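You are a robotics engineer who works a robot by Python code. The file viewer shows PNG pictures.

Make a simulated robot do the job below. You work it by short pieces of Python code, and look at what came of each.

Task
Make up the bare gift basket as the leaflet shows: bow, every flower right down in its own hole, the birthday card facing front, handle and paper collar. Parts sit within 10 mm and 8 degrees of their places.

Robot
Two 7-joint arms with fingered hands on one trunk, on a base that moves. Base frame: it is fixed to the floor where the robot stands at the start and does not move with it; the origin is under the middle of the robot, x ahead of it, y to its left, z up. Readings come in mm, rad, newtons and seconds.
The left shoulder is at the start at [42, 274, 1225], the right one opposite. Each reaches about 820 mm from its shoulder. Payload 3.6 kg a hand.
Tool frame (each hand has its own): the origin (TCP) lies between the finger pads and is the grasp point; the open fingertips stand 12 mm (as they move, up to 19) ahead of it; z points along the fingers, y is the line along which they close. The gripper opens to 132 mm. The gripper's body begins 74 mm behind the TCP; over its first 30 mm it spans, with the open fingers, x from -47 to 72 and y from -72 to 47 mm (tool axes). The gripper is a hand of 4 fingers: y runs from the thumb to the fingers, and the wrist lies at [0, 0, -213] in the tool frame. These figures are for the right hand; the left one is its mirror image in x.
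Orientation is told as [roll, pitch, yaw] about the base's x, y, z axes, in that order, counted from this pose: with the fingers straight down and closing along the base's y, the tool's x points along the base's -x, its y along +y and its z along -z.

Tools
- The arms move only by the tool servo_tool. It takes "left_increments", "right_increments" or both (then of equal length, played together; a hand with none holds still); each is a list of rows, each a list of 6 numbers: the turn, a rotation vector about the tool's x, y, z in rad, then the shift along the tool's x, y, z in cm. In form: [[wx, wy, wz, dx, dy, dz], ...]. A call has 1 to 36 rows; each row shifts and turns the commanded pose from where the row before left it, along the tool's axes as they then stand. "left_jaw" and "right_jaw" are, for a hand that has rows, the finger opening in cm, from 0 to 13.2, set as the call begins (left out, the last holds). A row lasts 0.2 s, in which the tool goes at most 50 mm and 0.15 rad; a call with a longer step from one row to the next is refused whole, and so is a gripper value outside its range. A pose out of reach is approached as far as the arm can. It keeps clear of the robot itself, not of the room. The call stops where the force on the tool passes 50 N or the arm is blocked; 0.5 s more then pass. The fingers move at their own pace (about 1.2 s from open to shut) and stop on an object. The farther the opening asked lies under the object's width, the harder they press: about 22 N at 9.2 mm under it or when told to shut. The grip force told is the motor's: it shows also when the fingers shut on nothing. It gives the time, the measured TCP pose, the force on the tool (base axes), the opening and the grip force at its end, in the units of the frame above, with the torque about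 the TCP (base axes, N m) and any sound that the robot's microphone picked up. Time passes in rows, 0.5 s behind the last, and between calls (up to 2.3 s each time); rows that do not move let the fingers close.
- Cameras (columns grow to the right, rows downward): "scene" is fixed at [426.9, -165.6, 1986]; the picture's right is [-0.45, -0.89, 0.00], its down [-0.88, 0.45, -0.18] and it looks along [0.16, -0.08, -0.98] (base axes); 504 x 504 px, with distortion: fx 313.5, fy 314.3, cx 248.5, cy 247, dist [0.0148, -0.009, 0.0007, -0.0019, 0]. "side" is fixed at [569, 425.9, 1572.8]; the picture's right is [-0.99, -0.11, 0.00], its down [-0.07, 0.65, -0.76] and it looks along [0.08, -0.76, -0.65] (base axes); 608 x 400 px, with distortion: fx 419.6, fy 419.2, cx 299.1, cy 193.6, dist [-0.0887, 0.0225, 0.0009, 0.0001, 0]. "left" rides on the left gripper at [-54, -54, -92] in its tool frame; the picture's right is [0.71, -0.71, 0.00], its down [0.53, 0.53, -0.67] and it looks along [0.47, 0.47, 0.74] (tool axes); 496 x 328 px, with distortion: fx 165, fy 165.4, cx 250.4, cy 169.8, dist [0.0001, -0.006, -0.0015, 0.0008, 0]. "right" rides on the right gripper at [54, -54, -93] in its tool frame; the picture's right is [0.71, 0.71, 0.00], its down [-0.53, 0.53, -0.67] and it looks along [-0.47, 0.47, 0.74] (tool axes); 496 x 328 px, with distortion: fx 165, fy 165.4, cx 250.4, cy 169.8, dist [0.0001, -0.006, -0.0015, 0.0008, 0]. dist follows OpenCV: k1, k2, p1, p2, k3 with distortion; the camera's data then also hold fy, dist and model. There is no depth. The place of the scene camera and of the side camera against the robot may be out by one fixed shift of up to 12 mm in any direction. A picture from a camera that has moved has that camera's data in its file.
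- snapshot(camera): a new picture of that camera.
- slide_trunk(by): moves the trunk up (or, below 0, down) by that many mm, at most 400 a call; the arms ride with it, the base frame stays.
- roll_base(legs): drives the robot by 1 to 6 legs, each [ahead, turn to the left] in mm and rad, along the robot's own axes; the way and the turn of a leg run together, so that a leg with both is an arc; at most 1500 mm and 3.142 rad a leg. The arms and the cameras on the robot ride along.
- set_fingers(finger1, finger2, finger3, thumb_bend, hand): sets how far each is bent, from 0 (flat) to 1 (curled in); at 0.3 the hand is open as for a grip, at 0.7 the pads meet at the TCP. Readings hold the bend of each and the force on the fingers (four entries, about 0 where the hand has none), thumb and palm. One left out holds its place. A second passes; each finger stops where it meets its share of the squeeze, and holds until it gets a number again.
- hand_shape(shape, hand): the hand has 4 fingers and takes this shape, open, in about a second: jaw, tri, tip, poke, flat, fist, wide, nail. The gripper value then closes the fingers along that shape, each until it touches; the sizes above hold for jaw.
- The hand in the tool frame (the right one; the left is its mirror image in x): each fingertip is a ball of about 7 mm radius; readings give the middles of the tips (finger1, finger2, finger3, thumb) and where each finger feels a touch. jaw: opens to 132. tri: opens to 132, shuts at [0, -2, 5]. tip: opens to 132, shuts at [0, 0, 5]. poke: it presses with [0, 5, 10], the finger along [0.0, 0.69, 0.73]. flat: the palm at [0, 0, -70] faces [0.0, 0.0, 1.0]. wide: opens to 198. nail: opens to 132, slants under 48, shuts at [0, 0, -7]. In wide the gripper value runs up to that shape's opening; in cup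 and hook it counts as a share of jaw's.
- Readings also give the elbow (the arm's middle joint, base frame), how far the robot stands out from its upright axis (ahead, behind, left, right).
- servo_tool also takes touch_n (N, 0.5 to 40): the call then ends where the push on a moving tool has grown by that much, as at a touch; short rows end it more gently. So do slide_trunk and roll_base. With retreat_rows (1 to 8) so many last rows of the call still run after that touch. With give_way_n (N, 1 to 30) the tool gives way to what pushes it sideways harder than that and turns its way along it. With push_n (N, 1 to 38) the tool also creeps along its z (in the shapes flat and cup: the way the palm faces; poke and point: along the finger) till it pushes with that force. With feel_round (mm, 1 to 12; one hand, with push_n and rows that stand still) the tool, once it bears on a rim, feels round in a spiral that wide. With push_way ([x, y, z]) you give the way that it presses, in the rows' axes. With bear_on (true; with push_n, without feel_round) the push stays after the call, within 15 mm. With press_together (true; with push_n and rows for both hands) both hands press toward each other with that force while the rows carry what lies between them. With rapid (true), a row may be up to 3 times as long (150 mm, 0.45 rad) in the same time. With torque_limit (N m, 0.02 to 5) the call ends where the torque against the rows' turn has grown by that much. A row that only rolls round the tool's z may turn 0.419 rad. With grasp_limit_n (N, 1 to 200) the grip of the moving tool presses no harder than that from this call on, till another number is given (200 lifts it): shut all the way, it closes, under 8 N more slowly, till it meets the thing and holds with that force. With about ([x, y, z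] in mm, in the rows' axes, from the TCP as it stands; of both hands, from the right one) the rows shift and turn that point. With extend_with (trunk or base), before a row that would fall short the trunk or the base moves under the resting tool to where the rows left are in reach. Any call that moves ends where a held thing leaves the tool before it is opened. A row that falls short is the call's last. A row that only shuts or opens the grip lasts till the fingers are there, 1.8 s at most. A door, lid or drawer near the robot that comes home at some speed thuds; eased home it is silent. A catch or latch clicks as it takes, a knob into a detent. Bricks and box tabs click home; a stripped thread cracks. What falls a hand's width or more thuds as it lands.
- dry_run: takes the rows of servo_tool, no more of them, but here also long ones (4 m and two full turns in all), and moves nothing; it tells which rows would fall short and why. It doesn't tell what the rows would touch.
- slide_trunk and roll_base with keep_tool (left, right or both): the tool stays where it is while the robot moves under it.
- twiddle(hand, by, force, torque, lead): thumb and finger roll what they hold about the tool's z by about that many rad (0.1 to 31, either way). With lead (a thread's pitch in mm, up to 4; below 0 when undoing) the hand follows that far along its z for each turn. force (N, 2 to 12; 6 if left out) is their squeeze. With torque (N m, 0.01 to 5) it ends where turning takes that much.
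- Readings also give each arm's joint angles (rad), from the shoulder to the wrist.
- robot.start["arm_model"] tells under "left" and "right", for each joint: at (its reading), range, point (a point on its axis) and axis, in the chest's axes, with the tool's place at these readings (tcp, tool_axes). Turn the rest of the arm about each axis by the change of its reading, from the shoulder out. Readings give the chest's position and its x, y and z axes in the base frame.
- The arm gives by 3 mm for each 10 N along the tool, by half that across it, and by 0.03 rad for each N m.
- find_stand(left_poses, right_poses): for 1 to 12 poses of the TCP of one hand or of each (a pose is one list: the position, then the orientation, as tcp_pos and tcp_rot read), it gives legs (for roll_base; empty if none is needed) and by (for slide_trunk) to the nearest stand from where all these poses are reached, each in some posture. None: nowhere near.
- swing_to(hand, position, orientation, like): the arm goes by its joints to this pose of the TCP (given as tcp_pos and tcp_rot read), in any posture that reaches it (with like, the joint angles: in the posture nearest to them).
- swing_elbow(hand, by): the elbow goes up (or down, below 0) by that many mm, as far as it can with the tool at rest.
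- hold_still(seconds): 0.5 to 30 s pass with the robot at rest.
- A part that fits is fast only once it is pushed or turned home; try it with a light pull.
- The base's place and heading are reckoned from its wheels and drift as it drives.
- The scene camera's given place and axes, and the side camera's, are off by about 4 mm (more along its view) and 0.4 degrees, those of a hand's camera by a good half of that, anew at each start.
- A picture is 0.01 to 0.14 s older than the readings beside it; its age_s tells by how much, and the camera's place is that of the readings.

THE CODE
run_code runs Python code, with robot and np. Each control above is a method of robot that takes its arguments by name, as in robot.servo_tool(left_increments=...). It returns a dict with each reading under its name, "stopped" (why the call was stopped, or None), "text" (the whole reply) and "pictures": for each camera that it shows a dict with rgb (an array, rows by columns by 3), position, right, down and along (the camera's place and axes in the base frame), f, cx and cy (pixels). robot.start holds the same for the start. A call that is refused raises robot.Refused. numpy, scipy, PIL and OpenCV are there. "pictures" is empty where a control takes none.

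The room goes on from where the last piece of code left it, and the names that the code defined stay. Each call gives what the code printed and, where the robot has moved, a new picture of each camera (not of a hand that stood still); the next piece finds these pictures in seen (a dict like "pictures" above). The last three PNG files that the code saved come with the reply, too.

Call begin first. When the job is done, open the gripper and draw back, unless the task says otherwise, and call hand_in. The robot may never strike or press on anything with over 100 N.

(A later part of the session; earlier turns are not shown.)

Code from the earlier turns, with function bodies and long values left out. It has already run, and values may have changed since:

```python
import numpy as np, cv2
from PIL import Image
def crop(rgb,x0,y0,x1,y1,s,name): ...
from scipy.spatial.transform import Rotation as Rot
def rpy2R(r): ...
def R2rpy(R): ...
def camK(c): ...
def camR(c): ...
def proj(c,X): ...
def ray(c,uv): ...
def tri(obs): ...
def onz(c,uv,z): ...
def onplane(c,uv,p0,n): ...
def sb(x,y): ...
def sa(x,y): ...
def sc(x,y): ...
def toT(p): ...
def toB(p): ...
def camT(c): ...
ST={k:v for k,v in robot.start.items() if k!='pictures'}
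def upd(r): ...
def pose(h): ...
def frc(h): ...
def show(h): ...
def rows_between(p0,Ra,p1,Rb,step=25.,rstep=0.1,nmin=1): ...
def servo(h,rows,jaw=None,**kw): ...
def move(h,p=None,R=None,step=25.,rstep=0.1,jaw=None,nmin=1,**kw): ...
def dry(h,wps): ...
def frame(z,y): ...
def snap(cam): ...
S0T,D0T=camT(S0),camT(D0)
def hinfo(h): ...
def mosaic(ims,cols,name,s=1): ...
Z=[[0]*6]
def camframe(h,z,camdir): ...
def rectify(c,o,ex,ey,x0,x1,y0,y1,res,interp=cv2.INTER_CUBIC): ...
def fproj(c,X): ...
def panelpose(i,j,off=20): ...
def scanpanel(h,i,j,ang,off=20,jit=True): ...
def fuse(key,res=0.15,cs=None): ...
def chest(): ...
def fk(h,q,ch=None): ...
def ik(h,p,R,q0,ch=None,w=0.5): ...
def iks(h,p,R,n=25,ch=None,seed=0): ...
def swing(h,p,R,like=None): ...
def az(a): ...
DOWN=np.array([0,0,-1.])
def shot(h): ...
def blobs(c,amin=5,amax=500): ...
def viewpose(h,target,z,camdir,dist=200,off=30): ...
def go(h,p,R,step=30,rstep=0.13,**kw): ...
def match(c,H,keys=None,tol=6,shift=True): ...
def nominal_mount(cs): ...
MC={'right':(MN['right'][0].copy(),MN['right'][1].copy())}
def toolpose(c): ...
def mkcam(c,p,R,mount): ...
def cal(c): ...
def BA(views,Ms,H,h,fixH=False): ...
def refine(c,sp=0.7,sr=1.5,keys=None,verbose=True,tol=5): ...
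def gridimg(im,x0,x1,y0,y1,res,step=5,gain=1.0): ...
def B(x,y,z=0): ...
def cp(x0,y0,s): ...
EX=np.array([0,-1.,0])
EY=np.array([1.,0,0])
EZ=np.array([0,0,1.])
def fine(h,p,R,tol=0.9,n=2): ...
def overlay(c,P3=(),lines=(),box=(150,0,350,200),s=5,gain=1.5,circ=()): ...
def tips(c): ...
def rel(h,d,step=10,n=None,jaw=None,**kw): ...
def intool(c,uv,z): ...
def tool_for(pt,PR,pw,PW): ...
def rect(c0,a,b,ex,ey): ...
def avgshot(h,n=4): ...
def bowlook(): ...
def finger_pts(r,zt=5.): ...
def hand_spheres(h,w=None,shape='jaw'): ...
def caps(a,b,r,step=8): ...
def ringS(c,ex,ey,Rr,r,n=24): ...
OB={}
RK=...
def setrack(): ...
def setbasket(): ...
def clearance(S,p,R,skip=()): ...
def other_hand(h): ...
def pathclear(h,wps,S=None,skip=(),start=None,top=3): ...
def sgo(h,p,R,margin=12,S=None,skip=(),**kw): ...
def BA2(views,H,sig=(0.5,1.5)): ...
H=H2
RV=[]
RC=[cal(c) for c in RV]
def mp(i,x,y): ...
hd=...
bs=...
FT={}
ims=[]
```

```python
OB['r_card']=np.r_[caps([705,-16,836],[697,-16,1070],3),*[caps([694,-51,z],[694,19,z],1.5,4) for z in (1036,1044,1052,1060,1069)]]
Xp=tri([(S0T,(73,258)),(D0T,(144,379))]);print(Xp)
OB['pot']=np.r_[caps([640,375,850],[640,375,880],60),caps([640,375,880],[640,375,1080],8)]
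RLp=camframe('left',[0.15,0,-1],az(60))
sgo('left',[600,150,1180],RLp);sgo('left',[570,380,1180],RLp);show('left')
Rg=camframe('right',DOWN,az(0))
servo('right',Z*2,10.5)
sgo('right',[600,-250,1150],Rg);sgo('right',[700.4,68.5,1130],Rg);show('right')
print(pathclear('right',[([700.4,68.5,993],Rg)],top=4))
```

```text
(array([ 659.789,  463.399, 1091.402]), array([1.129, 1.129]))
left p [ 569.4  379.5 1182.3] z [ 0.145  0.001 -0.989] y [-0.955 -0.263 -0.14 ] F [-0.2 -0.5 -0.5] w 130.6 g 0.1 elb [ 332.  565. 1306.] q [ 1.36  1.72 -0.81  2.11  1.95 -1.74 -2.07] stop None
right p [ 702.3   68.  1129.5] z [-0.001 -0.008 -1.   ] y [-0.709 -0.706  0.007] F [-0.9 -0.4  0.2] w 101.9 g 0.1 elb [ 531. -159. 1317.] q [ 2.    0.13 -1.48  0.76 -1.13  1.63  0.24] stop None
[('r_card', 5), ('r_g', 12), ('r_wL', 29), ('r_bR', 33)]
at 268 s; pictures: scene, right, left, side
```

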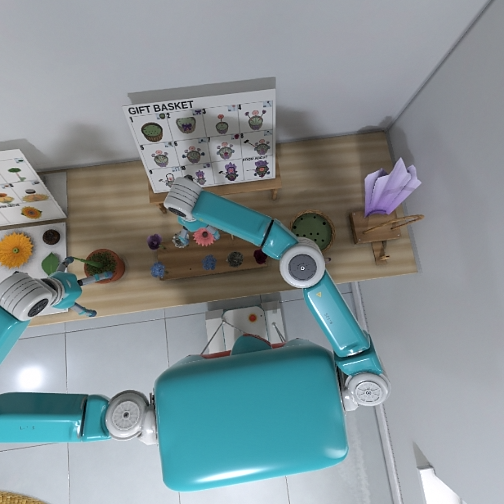

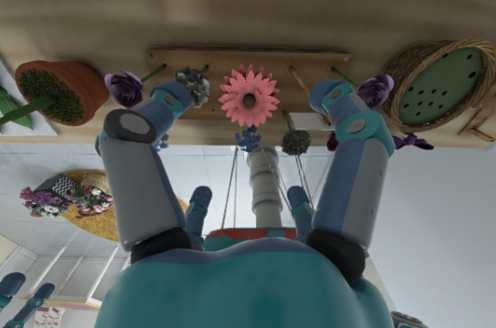

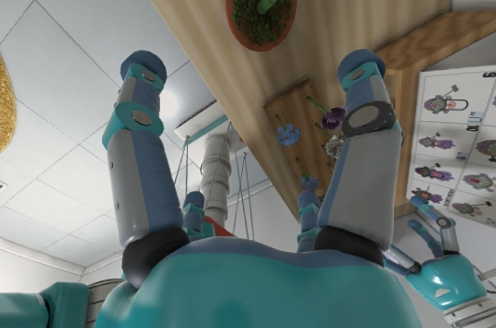

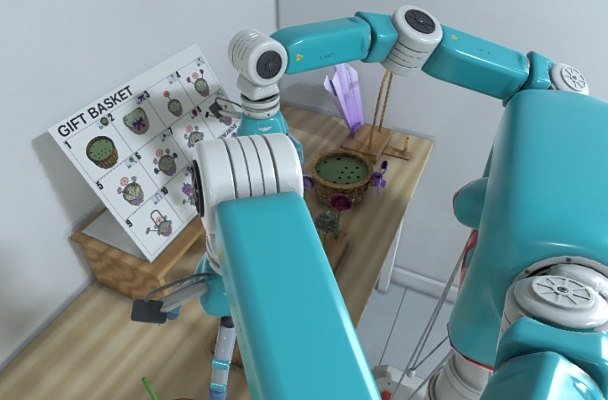

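```python
OB['pot']=np.r_[caps([658,437,850],[658,437,880],60),caps([658,437,880],[658,437,1090],8)]
servo('right',Z*2,9.8)
go('right',[700.5,68.8,1040],Rg,step=15);fine('right',[700.5,68.8,1040],Rg)
c=cal(shot('right'));im1=overlay(c,P3=[RK['g']],circ=tips(c),box=(130,40,370,240),s=3)
rel('right',np.array([700.5,68.8,996])-c['p'],step=5,touch_n=2);show('right');hinfo('right')
c=cal(shot('right'));im2=overlay(c,P3=[RK['g']],circ=tips(c),box=(130,40,370,240),s=3)
mosaic([im1,im2],2,'a.png')
```

```text
right p [700.8  67.9 996.1] z [ 0.005  0.002 -1.   ] y [-0.711 -0.704 -0.005] F [-0.3  0.5  0.5] w 94.4 g 0.1 elb [ 551. -179. 1253.] q [ 1.8   0.12 -1.58  0.94 -1.25  1.38  0.34] stop None
jaw w 94.4 bend [0.41, 0.41, 0.4, 0.42] tips [[55.7, -0.1, 4.8], [-0.4, 54.6, 4.5], [-55.7, 0.0, 5.1], [-0.2, -55.4, 5.3]] ff [0.0, 0.0, 0.1, 0.0, 0.0, 0.1]
at 274 s; pictures: scene, right, side, a.png
```

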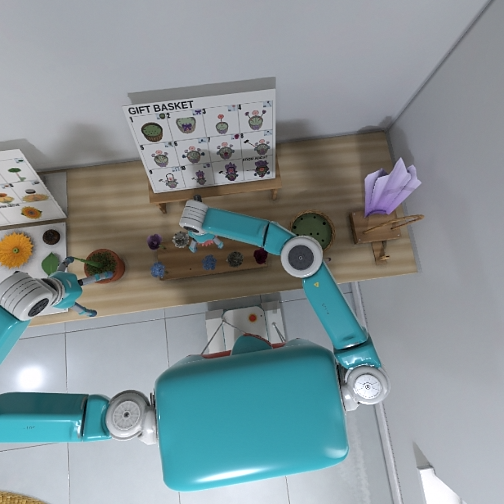

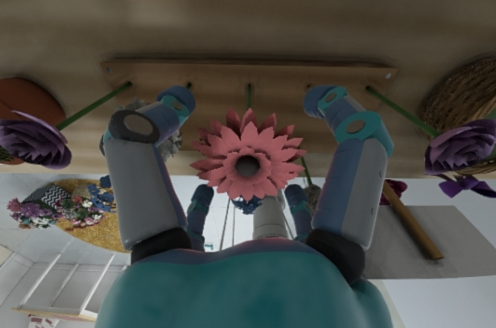

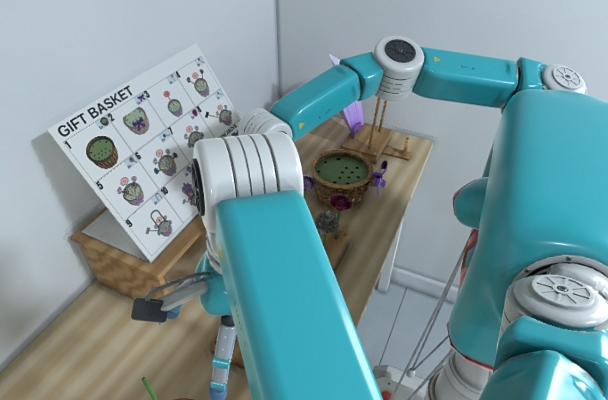

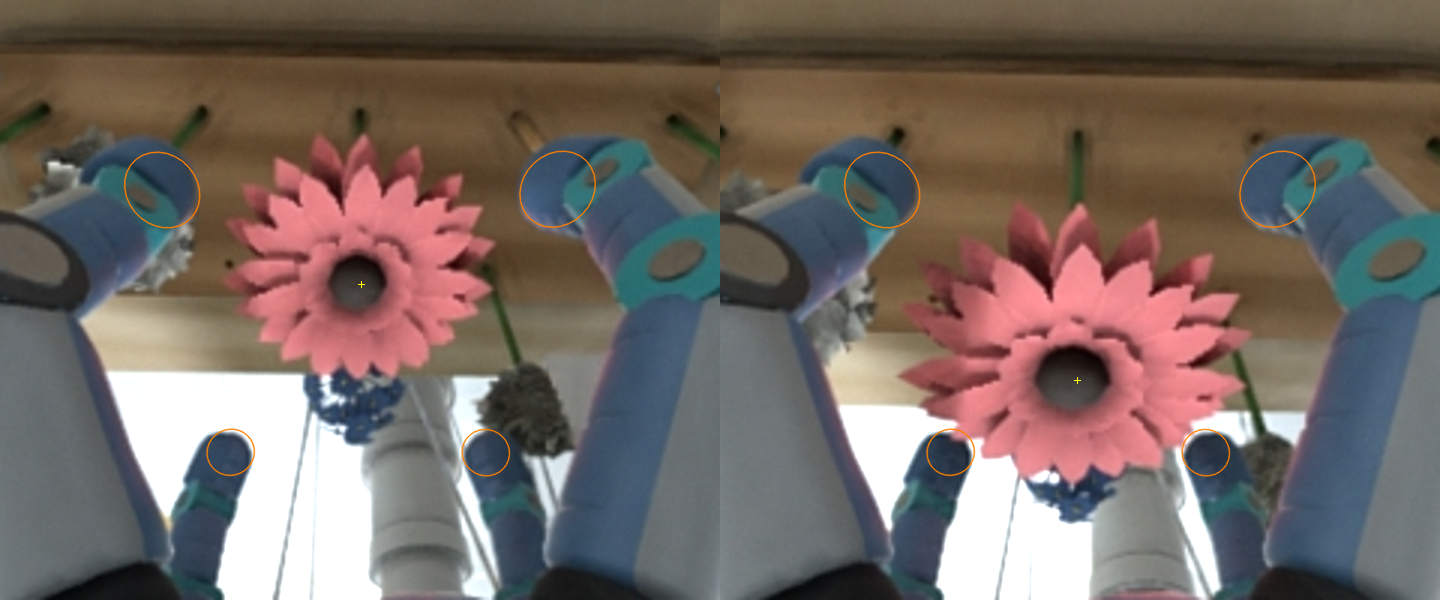

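```python
rel('right',[0,1,-2],n=1)
for j in (7.4,6.6,5.8,5.0,4.2):
    r=servo('right',Z*3,j,grasp_limit_n=8);print(j,ST['right_width'],ST['right_grasp_force'],ST['right_finger forces'],ST.get('right_touch'),frc('right').round(1))
    if min(ST['right_finger forces'][i] for i in (0,1,2,4))>0.8:break
hinfo('right')
c=cal(shot('right'));Image.fromarray(overlay(c,P3=[RK['g']],circ=tips(c),box=(130,40,370,240),s=5)).save('a.png')
```

```text
7.4 73.8 0.1 [0.0, 0.0, 0.0, 0.0, 0.1, 0.1] [None, [-7.6, 28.1, -6.0], None, None] [-0.6 -0.   0. ]
6.6 65.3 0.0 [0.1, 0.0, 0.0, 0.1, 0.1, 0.1] [None, [-7.6, 28.1, -6.0], None, None] [-0.2  0.   0.3]
5.8 54.5 0.1 [0.5, 0.5, 0.1, 0.1, 1.3, 0.1] [[37.0, 1.1, -7.2], [0.3, 35.9, -5.3], None, [-1.1, -34.3, -8.1]] [0.9 0.7 0.3]
5.0 52.3 6.1 [2.9, 3.4, 2.1, 0.0, 4.8, 0.1] [[36.0, 0.4, -8.4], [-0.3, 36.8, -6.5], [-34.2, -0.9, -7.2], [-0.4, -32.8, -9.4]] [ 1.1 -0.1 -2.3]
jaw w 52.3 bend [0.56, 0.55, 0.57, 0.54] tips [[30.0, 0.4, 4.0], [0.3, 32.2, 4.7], [-28.9, 0.1, 3.3], [0.6, -32.2, 4.8]] ff [2.9, 3.4, 2.1, 0.0, 4.8, 0.1]
at 281 s; pictures: scene, right, side, a.png
```

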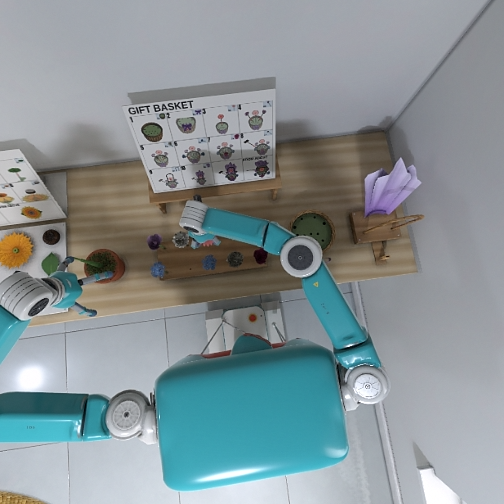

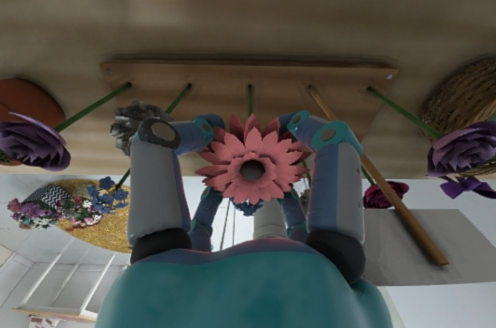

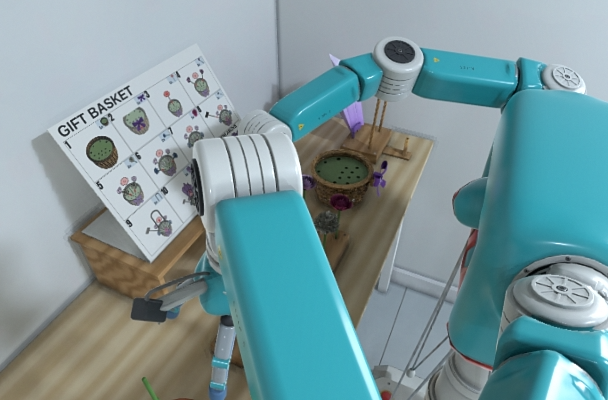

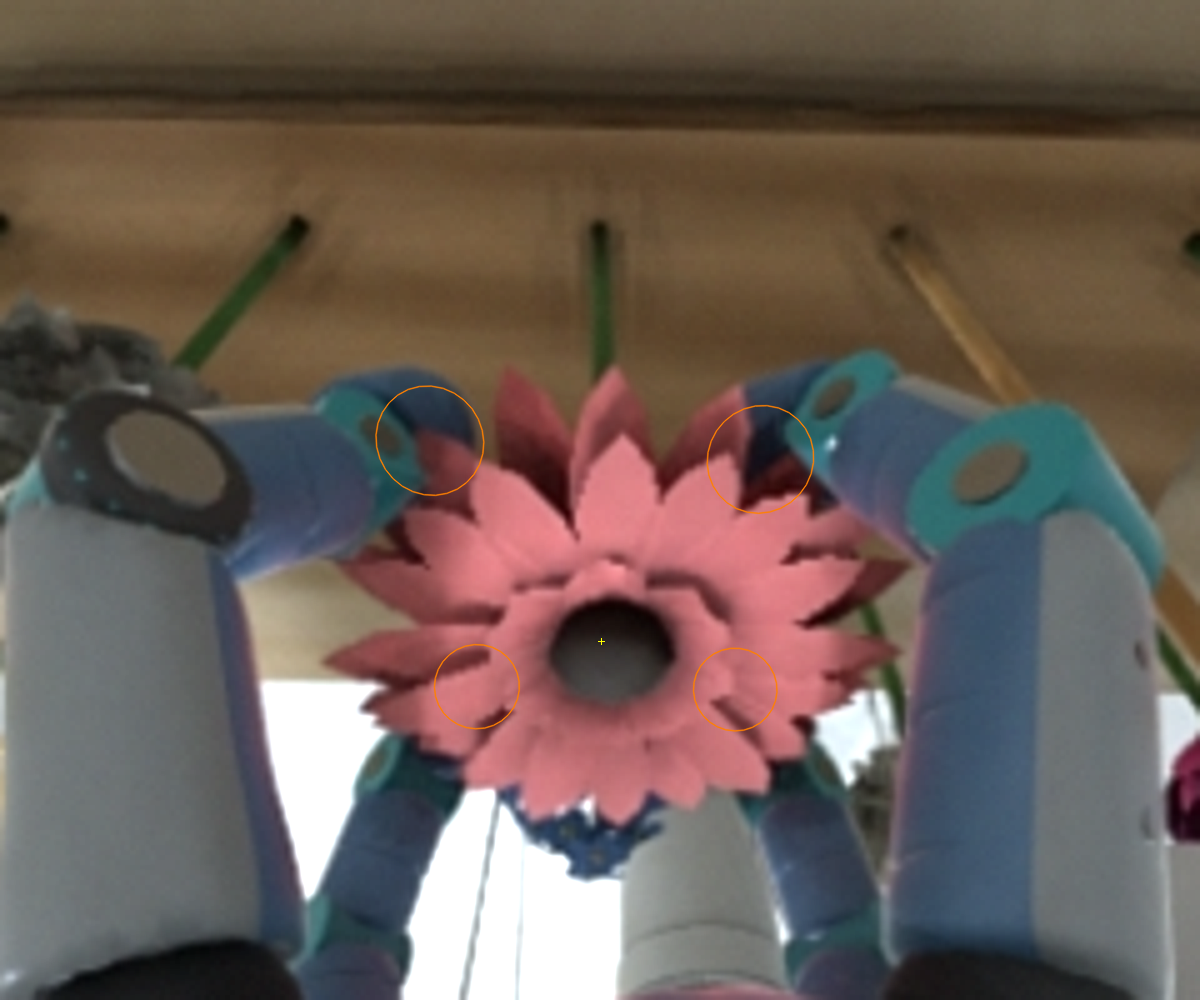

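```python
def ff(h): return [ST[h+'_finger forces'][i] for i in (0,1,2,4)]
ims=[]
for dz in (8,12,14,20):
    r=rel('right',[0,0,dz],step=4,touch_n=8);print(pose('right')[0].round(1),frc('right').round(1),ff('right'),ST['right_width'])
    c=cal(shot('right'));ims.append(overlay(c,box=(215,50,285,150),s=6))
    if r['stopped']:break
mosaic(ims,4,'a.png')
```

```text
[ 700.4   67.5 1002.5] [-0.2 -0.5 -0.1] [1.9, 2.8, 1.3, 3.6] 51.2
[ 699.6   67.2 1014.2] [-0.2 -0.2 -0.2] [0.9, 1.5, 0.5, 1.9] 50.3
[ 700.4   67.5 1028.3] [0.6 0.2 0.3] [0.6, 1.3, 0.2, 1.5] 47.8
[ 701.8   68.7 1047.9] [ 0.2 -1.1 -0.2] [0.1, 0.9, 0.0, 1.1] 48.7
at 286 s; pictures: scene, right, side, a.png
```

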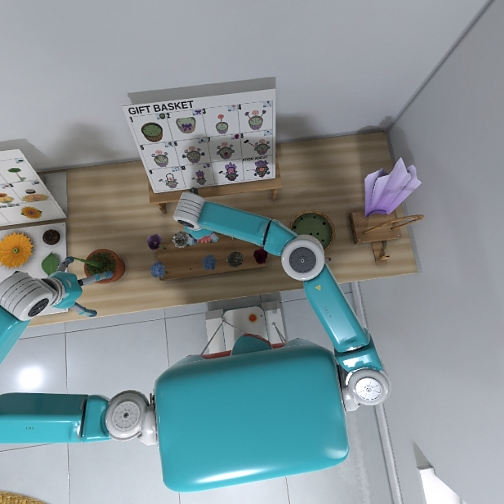

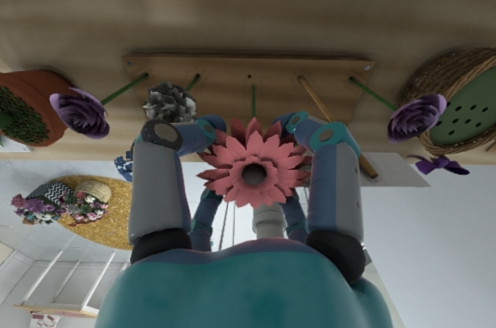

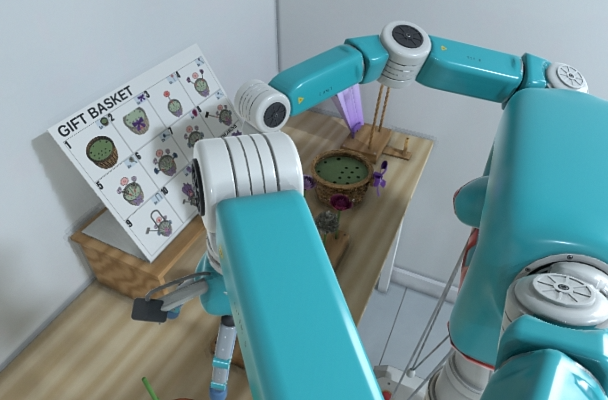

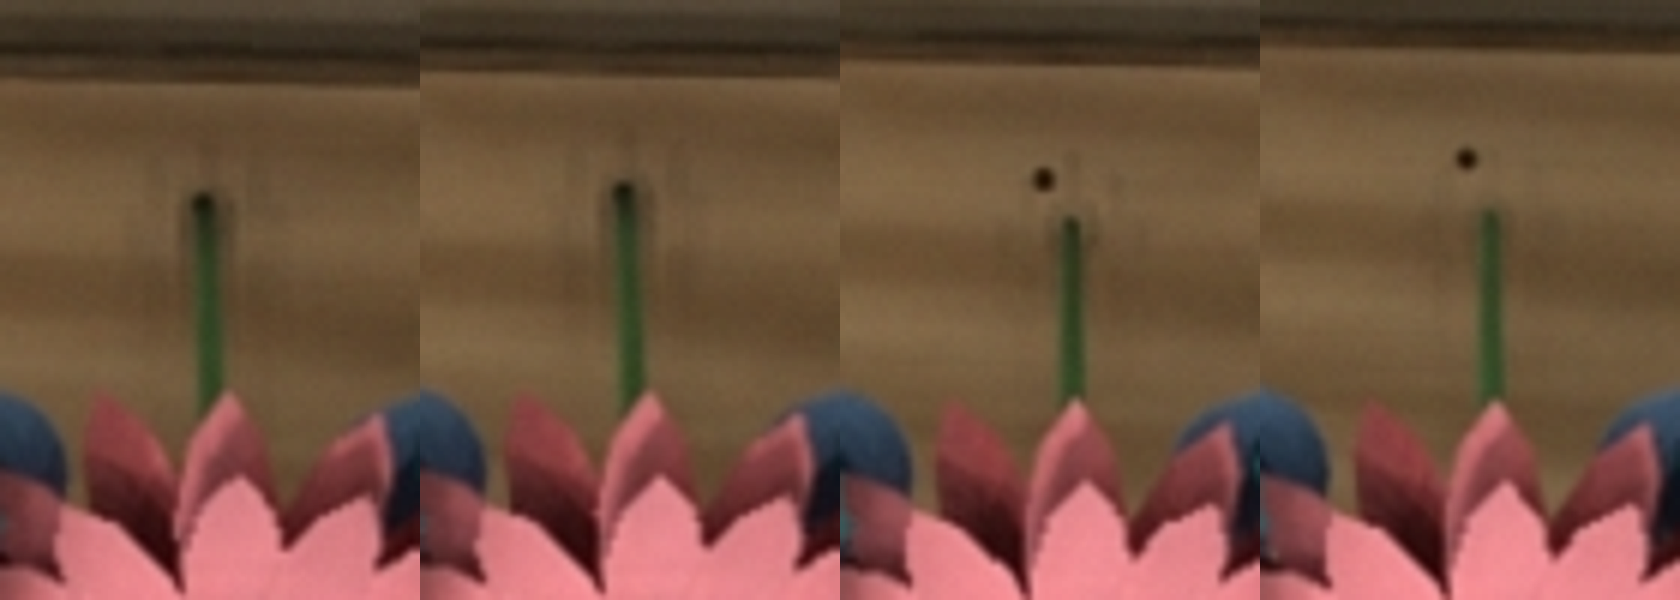

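```python
ims=[]
for k in range(4):
    r=servo('right',Z*6,3.0,grasp_limit_n=8);print(ST['right_width'],ST['right_grasp_force'],ff('right'),ST.get('right_touch'))
    c=cal(shot('right'));ims.append(overlay(c,box=(180,60,320,220),s=3))
mosaic(ims,4,'a.png')
```

```text
46.8 7.9 [4.9, 6.9, 4.3, 6.9] [[35.4, 1.5, -10.7], [1.6, 37.3, -9.7], [-35.4, -1.3, -10.9], [0.2, -30.1, -10.8]]
46.8 7.8 [4.9, 6.9, 4.2, 6.9] [[34.7, 0.3, -11.0], [0.5, 38.3, -11.1], [-34.9, -1.0, -11.5], [0.7, -31.8, -10.6]]
46.8 7.9 [5.0, 7.0, 4.3, 7.0] [[34.4, 0.6, -11.6], [1.3, 36.6, -11.2], [-35.2, -1.2, -10.9], [-0.5, -30.9, -10.5]]
46.6 7.7 [4.9, 7.6, 3.9, 7.3] [[34.8, 1.8, -11.6], [0.1, 37.6, -10.0], [-35.4, -1.6, -10.2], [-0.4, -31.0, -11.2]]
at 293 s; pictures: scene, side, a.png
```

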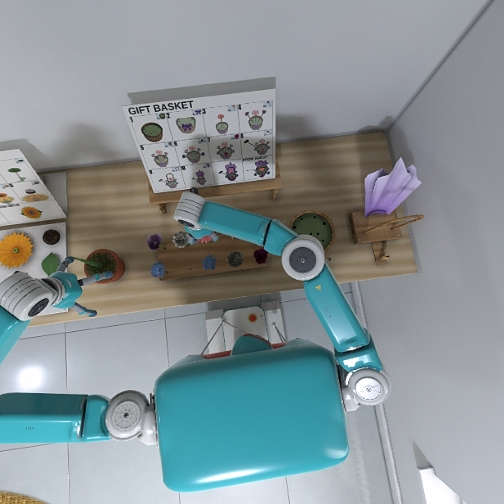

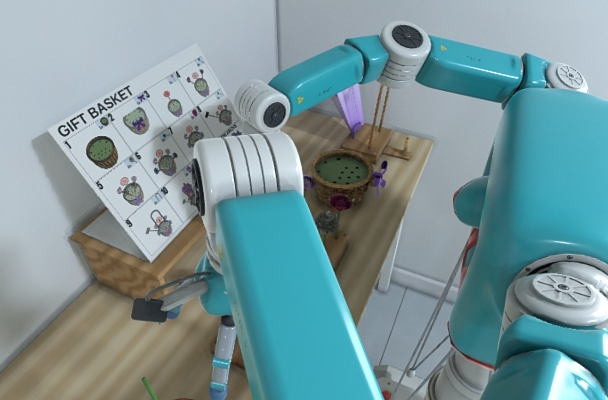

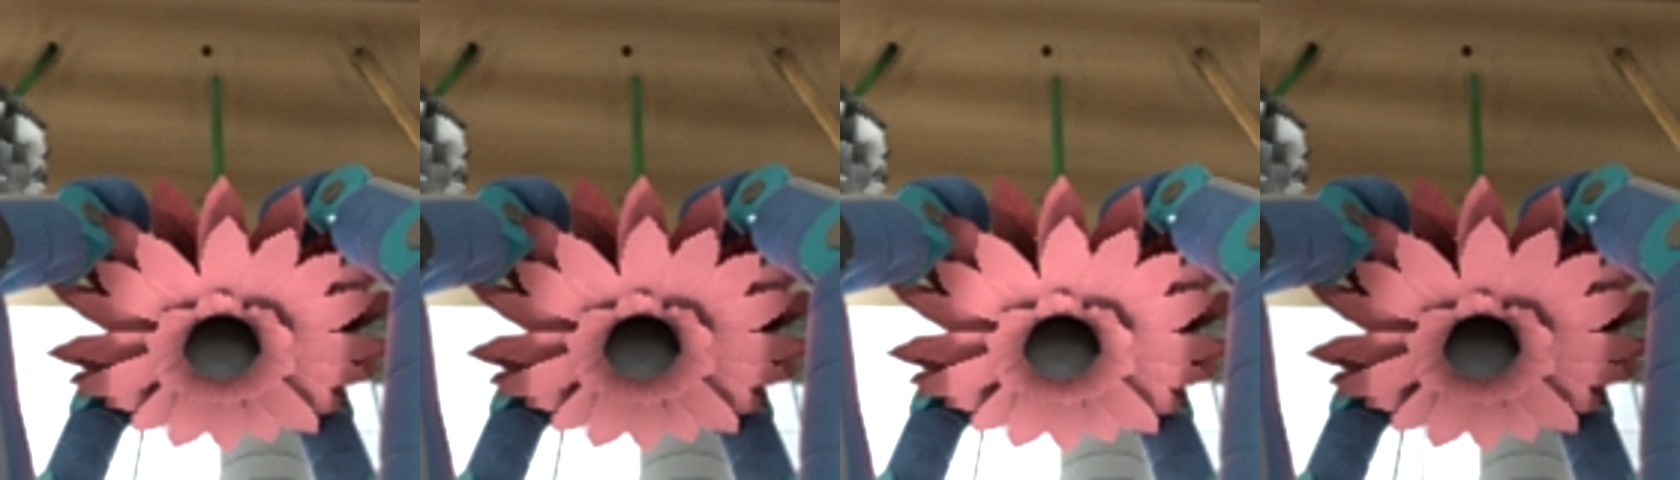

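```python
def held(h,L,r=3.5,a=(0,0,10),b=None):
    return np.r_[hand_spheres(h,None,'tip' if ST[h+'_shape']=='tip' else 'jaw'),caps(a,[0,0,L] if b is None else b,r)]
OB.pop('r_g',None);del RK['g']
Sg=held('right',182)
sgo('right',[690,66,1120],Rg,S=Sg,step=20);sgo('right',[655,50,1195],Rg,S=Sg,step=20)
sgo('right',[655,-200,1195],Rg,S=Sg,step=25);sgo('right',H['G']+[0,0,182+50],Rg,S=Sg,step=20);show('right');print(ff('right'))
def campose(h,campos,target,hint,beta=15):
    campos=np.array(campos,float);d=np.array(target)-campos;d/=np.linalg.norm(d);hint=np.array(hint,float)
    cp_=hint-d*(hint@d);cp_/=np.linalg.norm(cp_);b=np.radians(beta)
    z=d*np.cos(b)+cp_*np.sin(b);c_=cp_*np.cos(b)-d*np.sin(b)
    R=camframe(h,z,c_);return campos-R@MC[h][0],R
servo('left',Z*2,0.6)
p,R=campose('left',[610,-110,1040],H['G']+[0,0,70],[1,0,0],14);print(p,R[:,2])
wp=[([540,120,1180],camframe('left',[0.2,-0.5,-0.8],az(20))),(p+[-20,50,70],R),(p,R)]
print(pathclear('left',wp),dry('left',wp)['text'].split('\n')[0][:300])
```

```text
right p [ 676.7 -301.9 1110. ] z [-0.004 -0.008 -1.   ] y [-0.711 -0.704  0.008] F [-1.  -0.9 -0.6] w 45.6 g 7.3 elb [ 458. -491. 1321.] q [ 1.76  1.24 -1.49  1.73 -1.23  1.55  0.04] stop None
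[5.2, 7.6, 3.9, 8.2]
[ 596.888 -214.597  989.133] [ 0.514 -0.772 -0.374]
[('r_m', 31), ('r_pR', 63), ('bow', 68)] every row is in reach
at 303 s; pictures: scene, right, left, side
```

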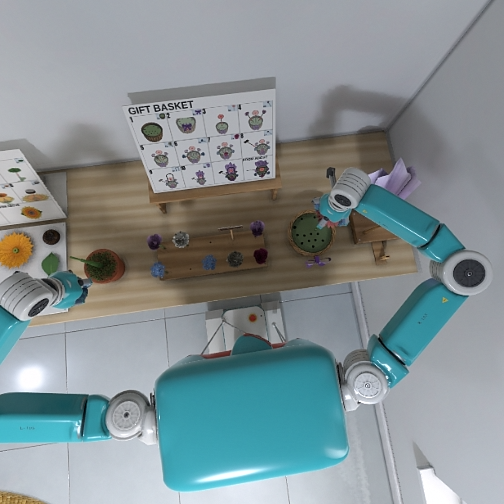

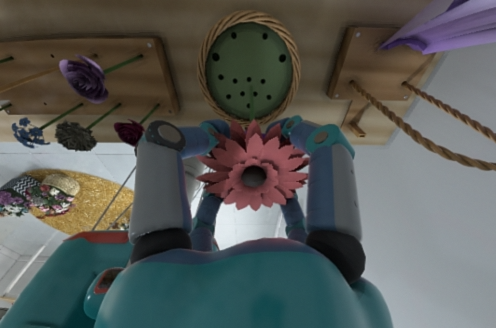

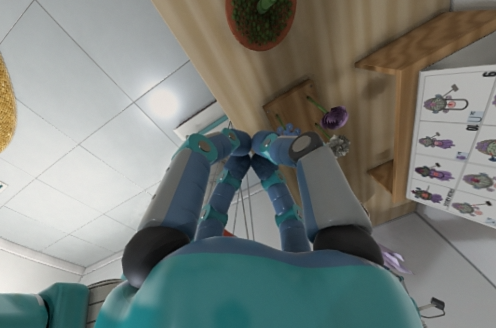

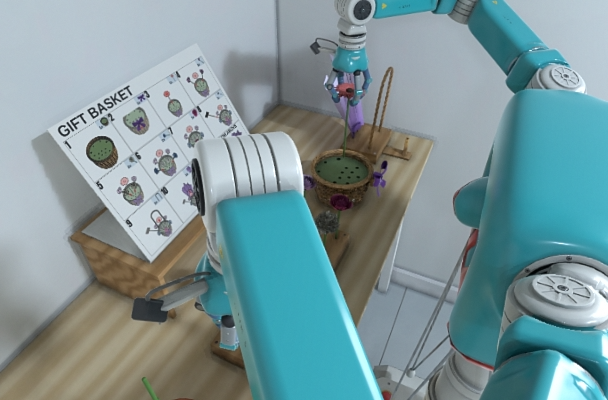

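```python
for a,b in wp: sgo('left',a,b)
show('left')
def strip(c,a,b,ext=(0,30),hw=15,res=0.2):
    # picture of the plane through a->b facing the camera; x along a->b (mm from a), y across
    u=(b-a)/np.linalg.norm(b-a);v=np.cross(u,(a+b)/2-c['position']);v/=np.linalg.norm(v);L=np.linalg.norm(b-a)
    return rectify(c,a,u,v,ext[0],L+ext[1],-hw,hw,res),u,v,L
def stripsheet(cs,a,b,name='a.png',gain=2.0,res=0.15,hw=16,ext=(0,25)):
    ims=[]
    for c in cs:
        im,u,v,L=strip(c,a,b,ext,hw,res)
        ims.append(gridimg(im,ext[0],L+ext[1],-hw,hw,res,10,gain))
    mosaic(ims,1,name)
cr=refine(avgshot('right',3));cl=refine(avgshot('left',3))
a=cr['p'];b=cr['p']+cr['R'][:,2]*180
stripsheet([cr,cl],a,b)
```

```text
left p [ 596.2 -213.5  989.7] z [ 0.514 -0.773 -0.372] y [-0.606 -0.02  -0.795] F [ 0.  -0.6  0.9] w 5.2 g 0.0 elb [ 540.  234. 1077.] q [ 1.19  0.15 -1.39  1.79  0.06 -0.94 -1.35] stop None
refine ['G', 'PL', 'PR', 'WL', 'WR', 'BL', 'BR', 'M', 'C', 'HR', 'KR'] [-0.3  0.1 -0.1  0.   0.4  0.2] rms px 0.11
refine ['G', 'PL', 'PR', 'WL', 'WR', 'BL', 'BR', 'M', 'C', 'KL', 'KR'] [-0.3 -0.7 -0.2  0.2  1.1 -0. ] rms px 0.08
at 309 s; pictures: scene, left, side, a.png
```

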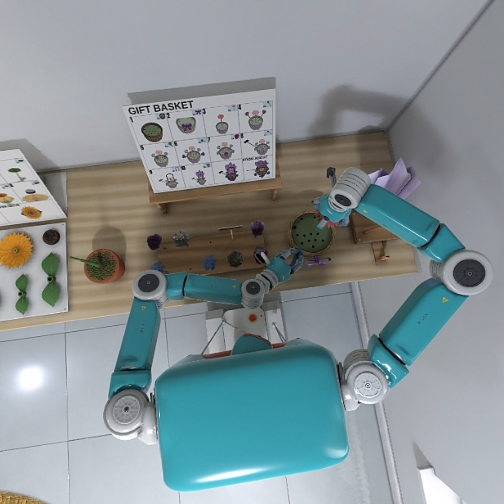

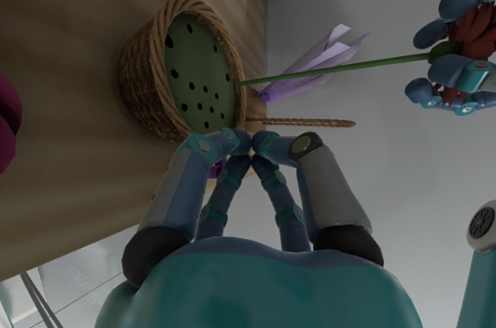

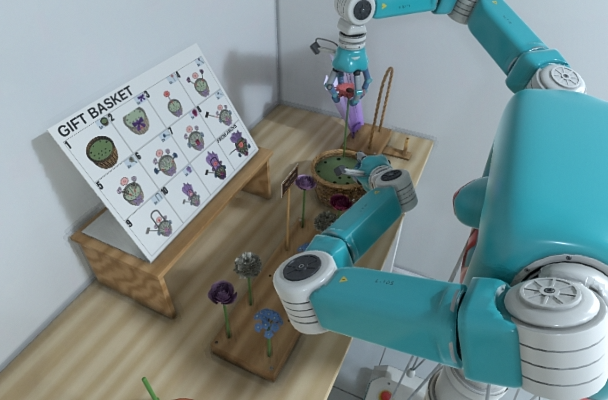

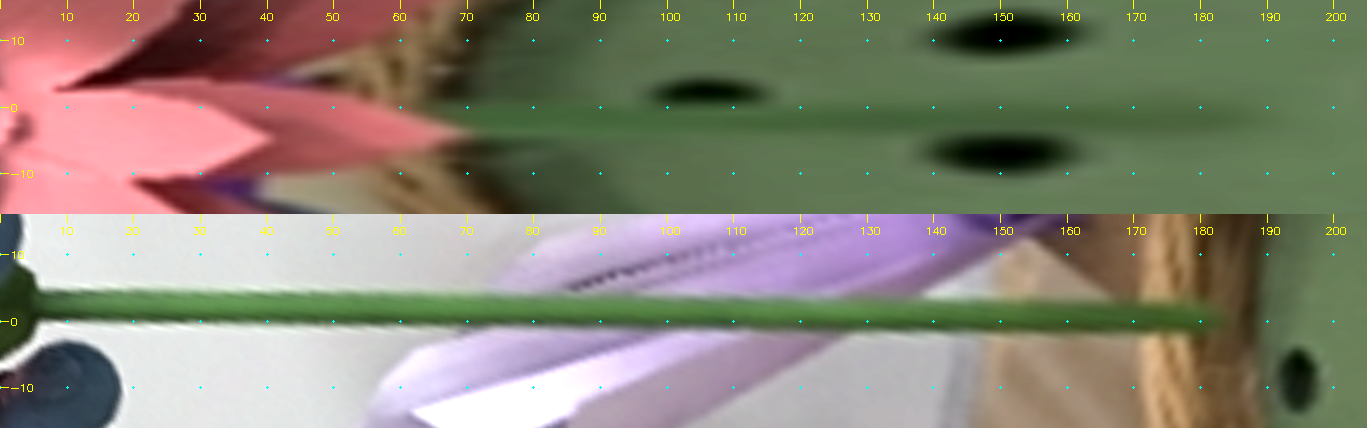

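```python
def stem3d(cs,a,b,offs,tipview,tipxy):
    # offs[i]=((x1,y1),(x2,y2)) read in strip i
    N=[];D=[]
    for c,o in zip(cs,offs):
        _,u,v,L=strip(c,a,b,res=5)
        P1,P2=[a+u*x+v*y for x,y in o];n=np.cross(P1-c['position'],P2-c['position']);n/=np.linalg.norm(n);N.append(n);D.append(n@c['position'])
    d=np.cross(N[0],N[1]);d/=np.linalg.norm(d)
    if d@(b-a)<0:d=-d
    X0=np.linalg.solve(np.array([N[0],N[1],d]),[D[0],D[1],d@b])
    c=cs[tipview];_,u,v,L=strip(c,a,b,res=5);rr=a+u*tipxy[0]+v*tipxy[1]-c['position'];rr/=np.linalg.norm(rr)
    t=np.linalg.lstsq(np.c_[d,-rr],c['position']-X0,rcond=None)[0]
    return X0+d*t[0],d
tipw,dw=stem3d([cr,cl],a,b,[((70,-2.4),(170,-1.7)),((10,2.5),(175,0.4))],1,(183,0.3))
pt=cr['R'].T@(tipw-cr['p']);dt=cr['R'].T@dw;print(pt,dt)
r=upd(robot.swing_elbow(hand='left',by=120));show('left')
def align(R,dt,dw):
    # smallest turn of R that points the tool vector dt along dw
    a=R@dt;ax=np.cross(a,dw);s=np.linalg.norm(ax)
    return R if s<1e-9 else Rot.from_rotvec(ax/s*np.arctan2(s,a@dw)).as_matrix()@R
def vservo(h,pt,dt,target,dw,tol=0.5,n=3,keys=None):
    for i in range(n+1):
        c=refine(shot(h),keys=keys,verbose=False)
        e=target-(c['p']+c['R']@pt);ea=np.degrees(np.arccos(np.clip((c['R']@dt)@dw,-1,1)))
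        el=e-dw*(e@dw)
        print(' err',e.round(2),'lat',np.linalg.norm(el).round(2),'ang',ea.round(2))
        if (np.linalg.norm(el)<tol and abs(e@dw)<1.5 and ea<0.7) or i==n: break
        R=align(c['R'],dt,dw) if ea>0.5 else c['R']
        servo(h,rows_between(c['p'],c['R'],target-R@pt,R,8,0.05,2))
    return c
cr=vservo('right',pt,dt,H['G']+[0,0,6],DOWN)
cr=refine(avgshot('right',3));cl=refine(avgshot('left',3))
def tipsheet(cs,hole,dw,tip,name='a.png',gain=2.2):
    ims=[]
    for c in cs:
        ims.append(gridimg(strip(c,hole-dw*50,hole,(0,20),14,0.06)[0],-50,20,-14,14,0.06,5,gain))
    mosaic(ims,1,name)
tipsheet([cr,cl],H['G'],DOWN,None)
```

```text
[  1.295   0.956 183.89 ] [ 0.002 -0.013  1.   ]
left p [ 596.6 -213.7  989.9] z [ 0.515 -0.773 -0.371] y [-0.606 -0.022 -0.795] F [-0.3 -0.1  0. ] w 5.2 g 0.0 elb [ 566.  197. 1192.] q [ 1.61  0.15 -1.72  1.79  0.03 -0.92 -0.77] stop None
 err [ -1.17   2.99 -42.31] lat 3.21 ang 0.52
 err [-1.69  0.12 -1.18] lat 1.69 ang 0.45
 err [ 1.75 -0.12  0.01] lat 1.76 ang 0.23
 err [ 0.49 -0.2   0.73] lat 0.53 ang 0.18
refine ['G', 'PL', 'PR', 'WL', 'WR', 'BL', 'BR', 'C', 'HR', 'KL', 'KR'] [-0.1  0.2 -0.   0.1  0.2 -0.7] rms px 0.15
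refine ['PL', 'PR', 'WL', 'WR', 'BL', 'BR', 'M', 'C', 'KL', 'KR'] [-0.6 -0.5 -0.   0.   1.4 -0.5] rms px 0.06
at 314 s; pictures: scene, right, side, a.png
```

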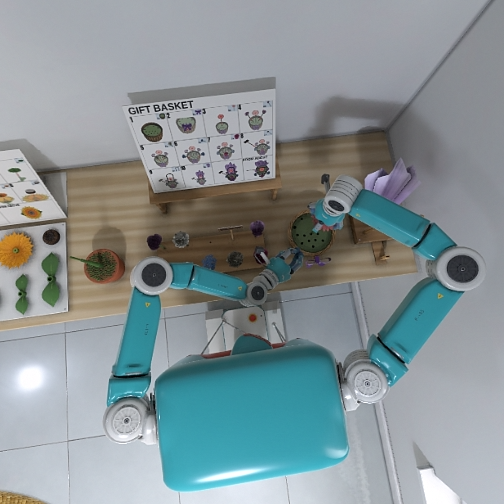

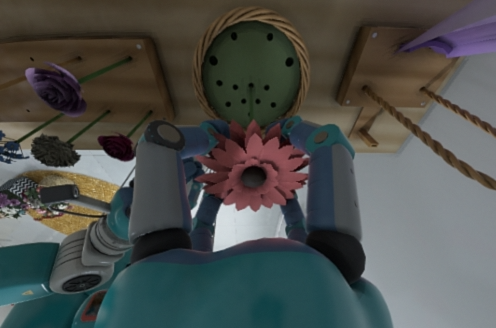

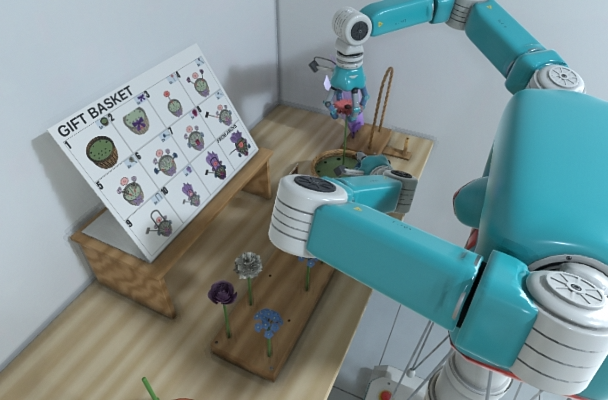

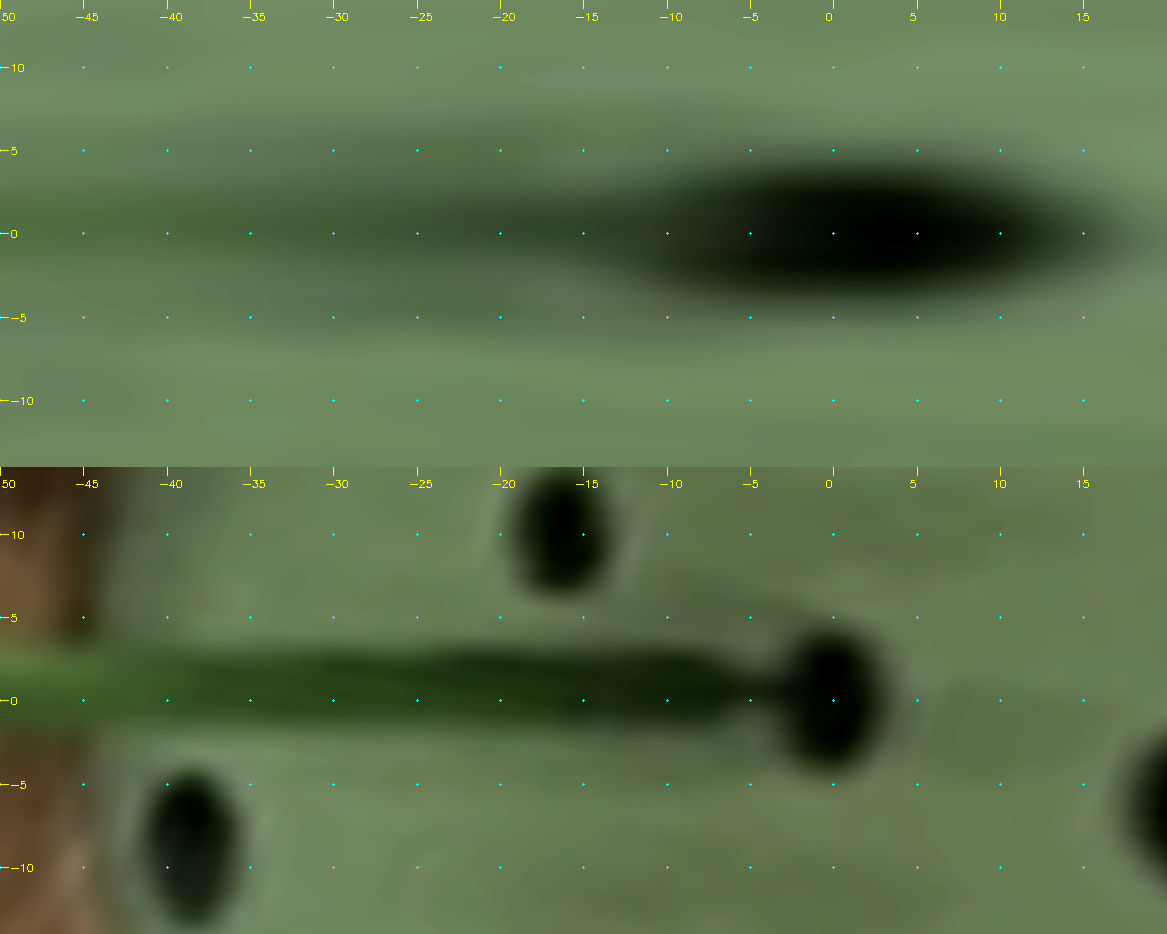

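```python
def depth(h,pt,hole,dw):
    p,R=pose(h);e=p+R@pt-hole;return e@dw,np.linalg.norm(e-dw*(e@dw))
def push(h,dw,dist,touch=3,step=2):
    p,R=pose(h);n=int(np.ceil(dist/step))
    r=servo(h,[[0,0,0,*map(float,R.T@dw*dist/n/10)]]*n,touch_n=touch)
    snd=[l for l in r['text'].split('\n') if 'sound' in l.lower() or 'heard' in l.lower()]
    F=frc(h)
    print('depth,lat',np.round(depth(h,pt,hole,dw),1),'Fax',(-F@dw).round(1),'F',F.round(1),'ff',ff(h),'w',ST[h+'_width'],(r['stopped'] or '')[:70],snd)
    return r
hole=H['G']
for d in (12,10,10,10):
    r=push('right',DOWN,d,3)
    if r['stopped']:break
```

```text
depth,lat [6.3 0.8] Fax -0.3 F [ 0.9  0.7 -0.3] ff [5.0, 7.2, 3.5, 7.2] w 46.2  []
depth,lat [16.7  1. ] Fax 0.5 F [-0.4 -0.   0.5] ff [5.0, 7.4, 3.5, 7.1] w 46.4  []
depth,lat [27.1  0.4] Fax -0.7 F [-1.   0.3 -0.7] ff [4.8, 7.2, 3.4, 7.2] w 46.4  []
depth,lat [36.5  0.6] Fax -1.0 F [-0.   0.7 -1. ] ff [0.0, 0.1, 0.1, 0.2] w 35.6  []
at 321 s; pictures: scene, right, side
```

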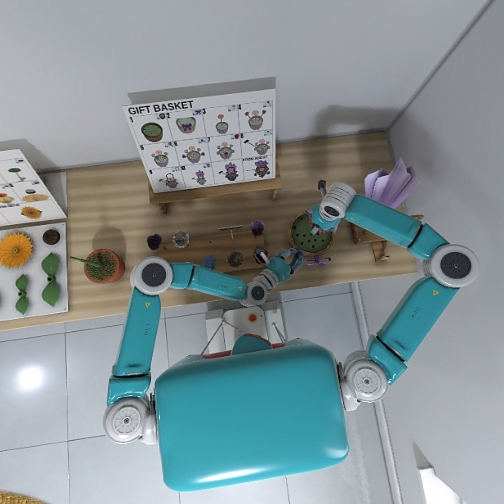

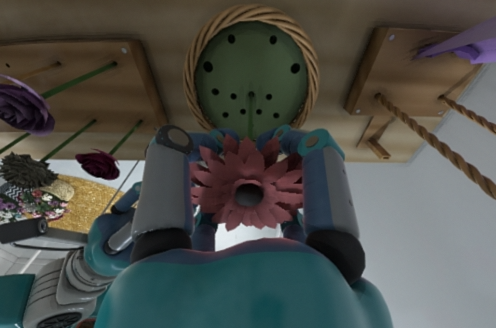

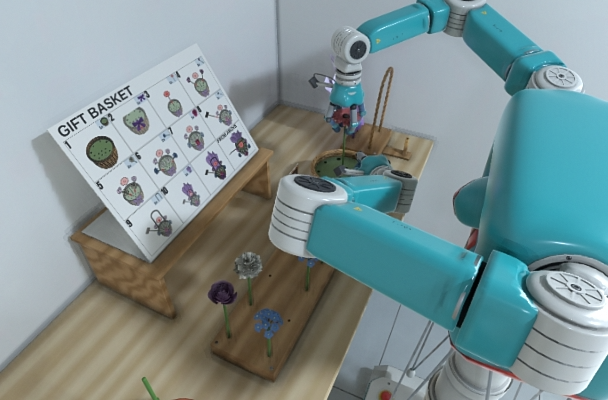

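```python
hinfo('right')
r=servo('right',Z*4,9.5);hinfo('right')
rel('right',[0,0,60],step=8,touch_n=2);show('right')
cr=refine(avgshot('right',2));cl=refine(avgshot('left',2))
stripsheet([cr,cl],H['G']+[0,0,200],H['G'],ext=(0,10),hw=25)
```

```text
jaw w 35.6 bend [0.64, 0.64, 0.63, 0.59] tips [[19.3, -0.1, 2.4], [-0.3, 19.2, 3.3], [-18.7, 0.6, 2.7], [-0.6, -21.6, 3.8]] ff [0.0, 0.1, 0.1, 0.1, 0.2, 0.0]
jaw w 94.7 bend [0.41, 0.42, 0.41, 0.42] tips [[54.6, 0.3, 5.5], [0.7, 54.5, 5.9], [-54.8, -0.2, 4.0], [-0.2, -53.9, 4.6]] ff [0.1, 0.1, 0.0, 0.0, 0.1, 0.0]
right p [ 675.5 -297.9 1084.7] z [-0.013 -0.004 -1.   ] y [-0.708 -0.706  0.012] F [ 0.6 -0.2  0.3] w 94.7 g 0.1 elb [ 464. -492. 1318.] q [ 1.74  1.23 -1.54  1.75 -1.25  1.5   0.05] stop None
refine ['PR', 'C', 'HR', 'KL', 'KR'] [-0.1  0.2 -0.3  0.2  0.1 -0.4] rms px 0.09
refine ['PL', 'PR', 'WL', 'WR', 'BL', 'BR', 'M', 'C', 'KL', 'KR'] [-0.7 -0.4  0.1 -0.   0.8 -0.2] rms px 0.05
at 326 s; pictures: scene, right, side, a.png
```

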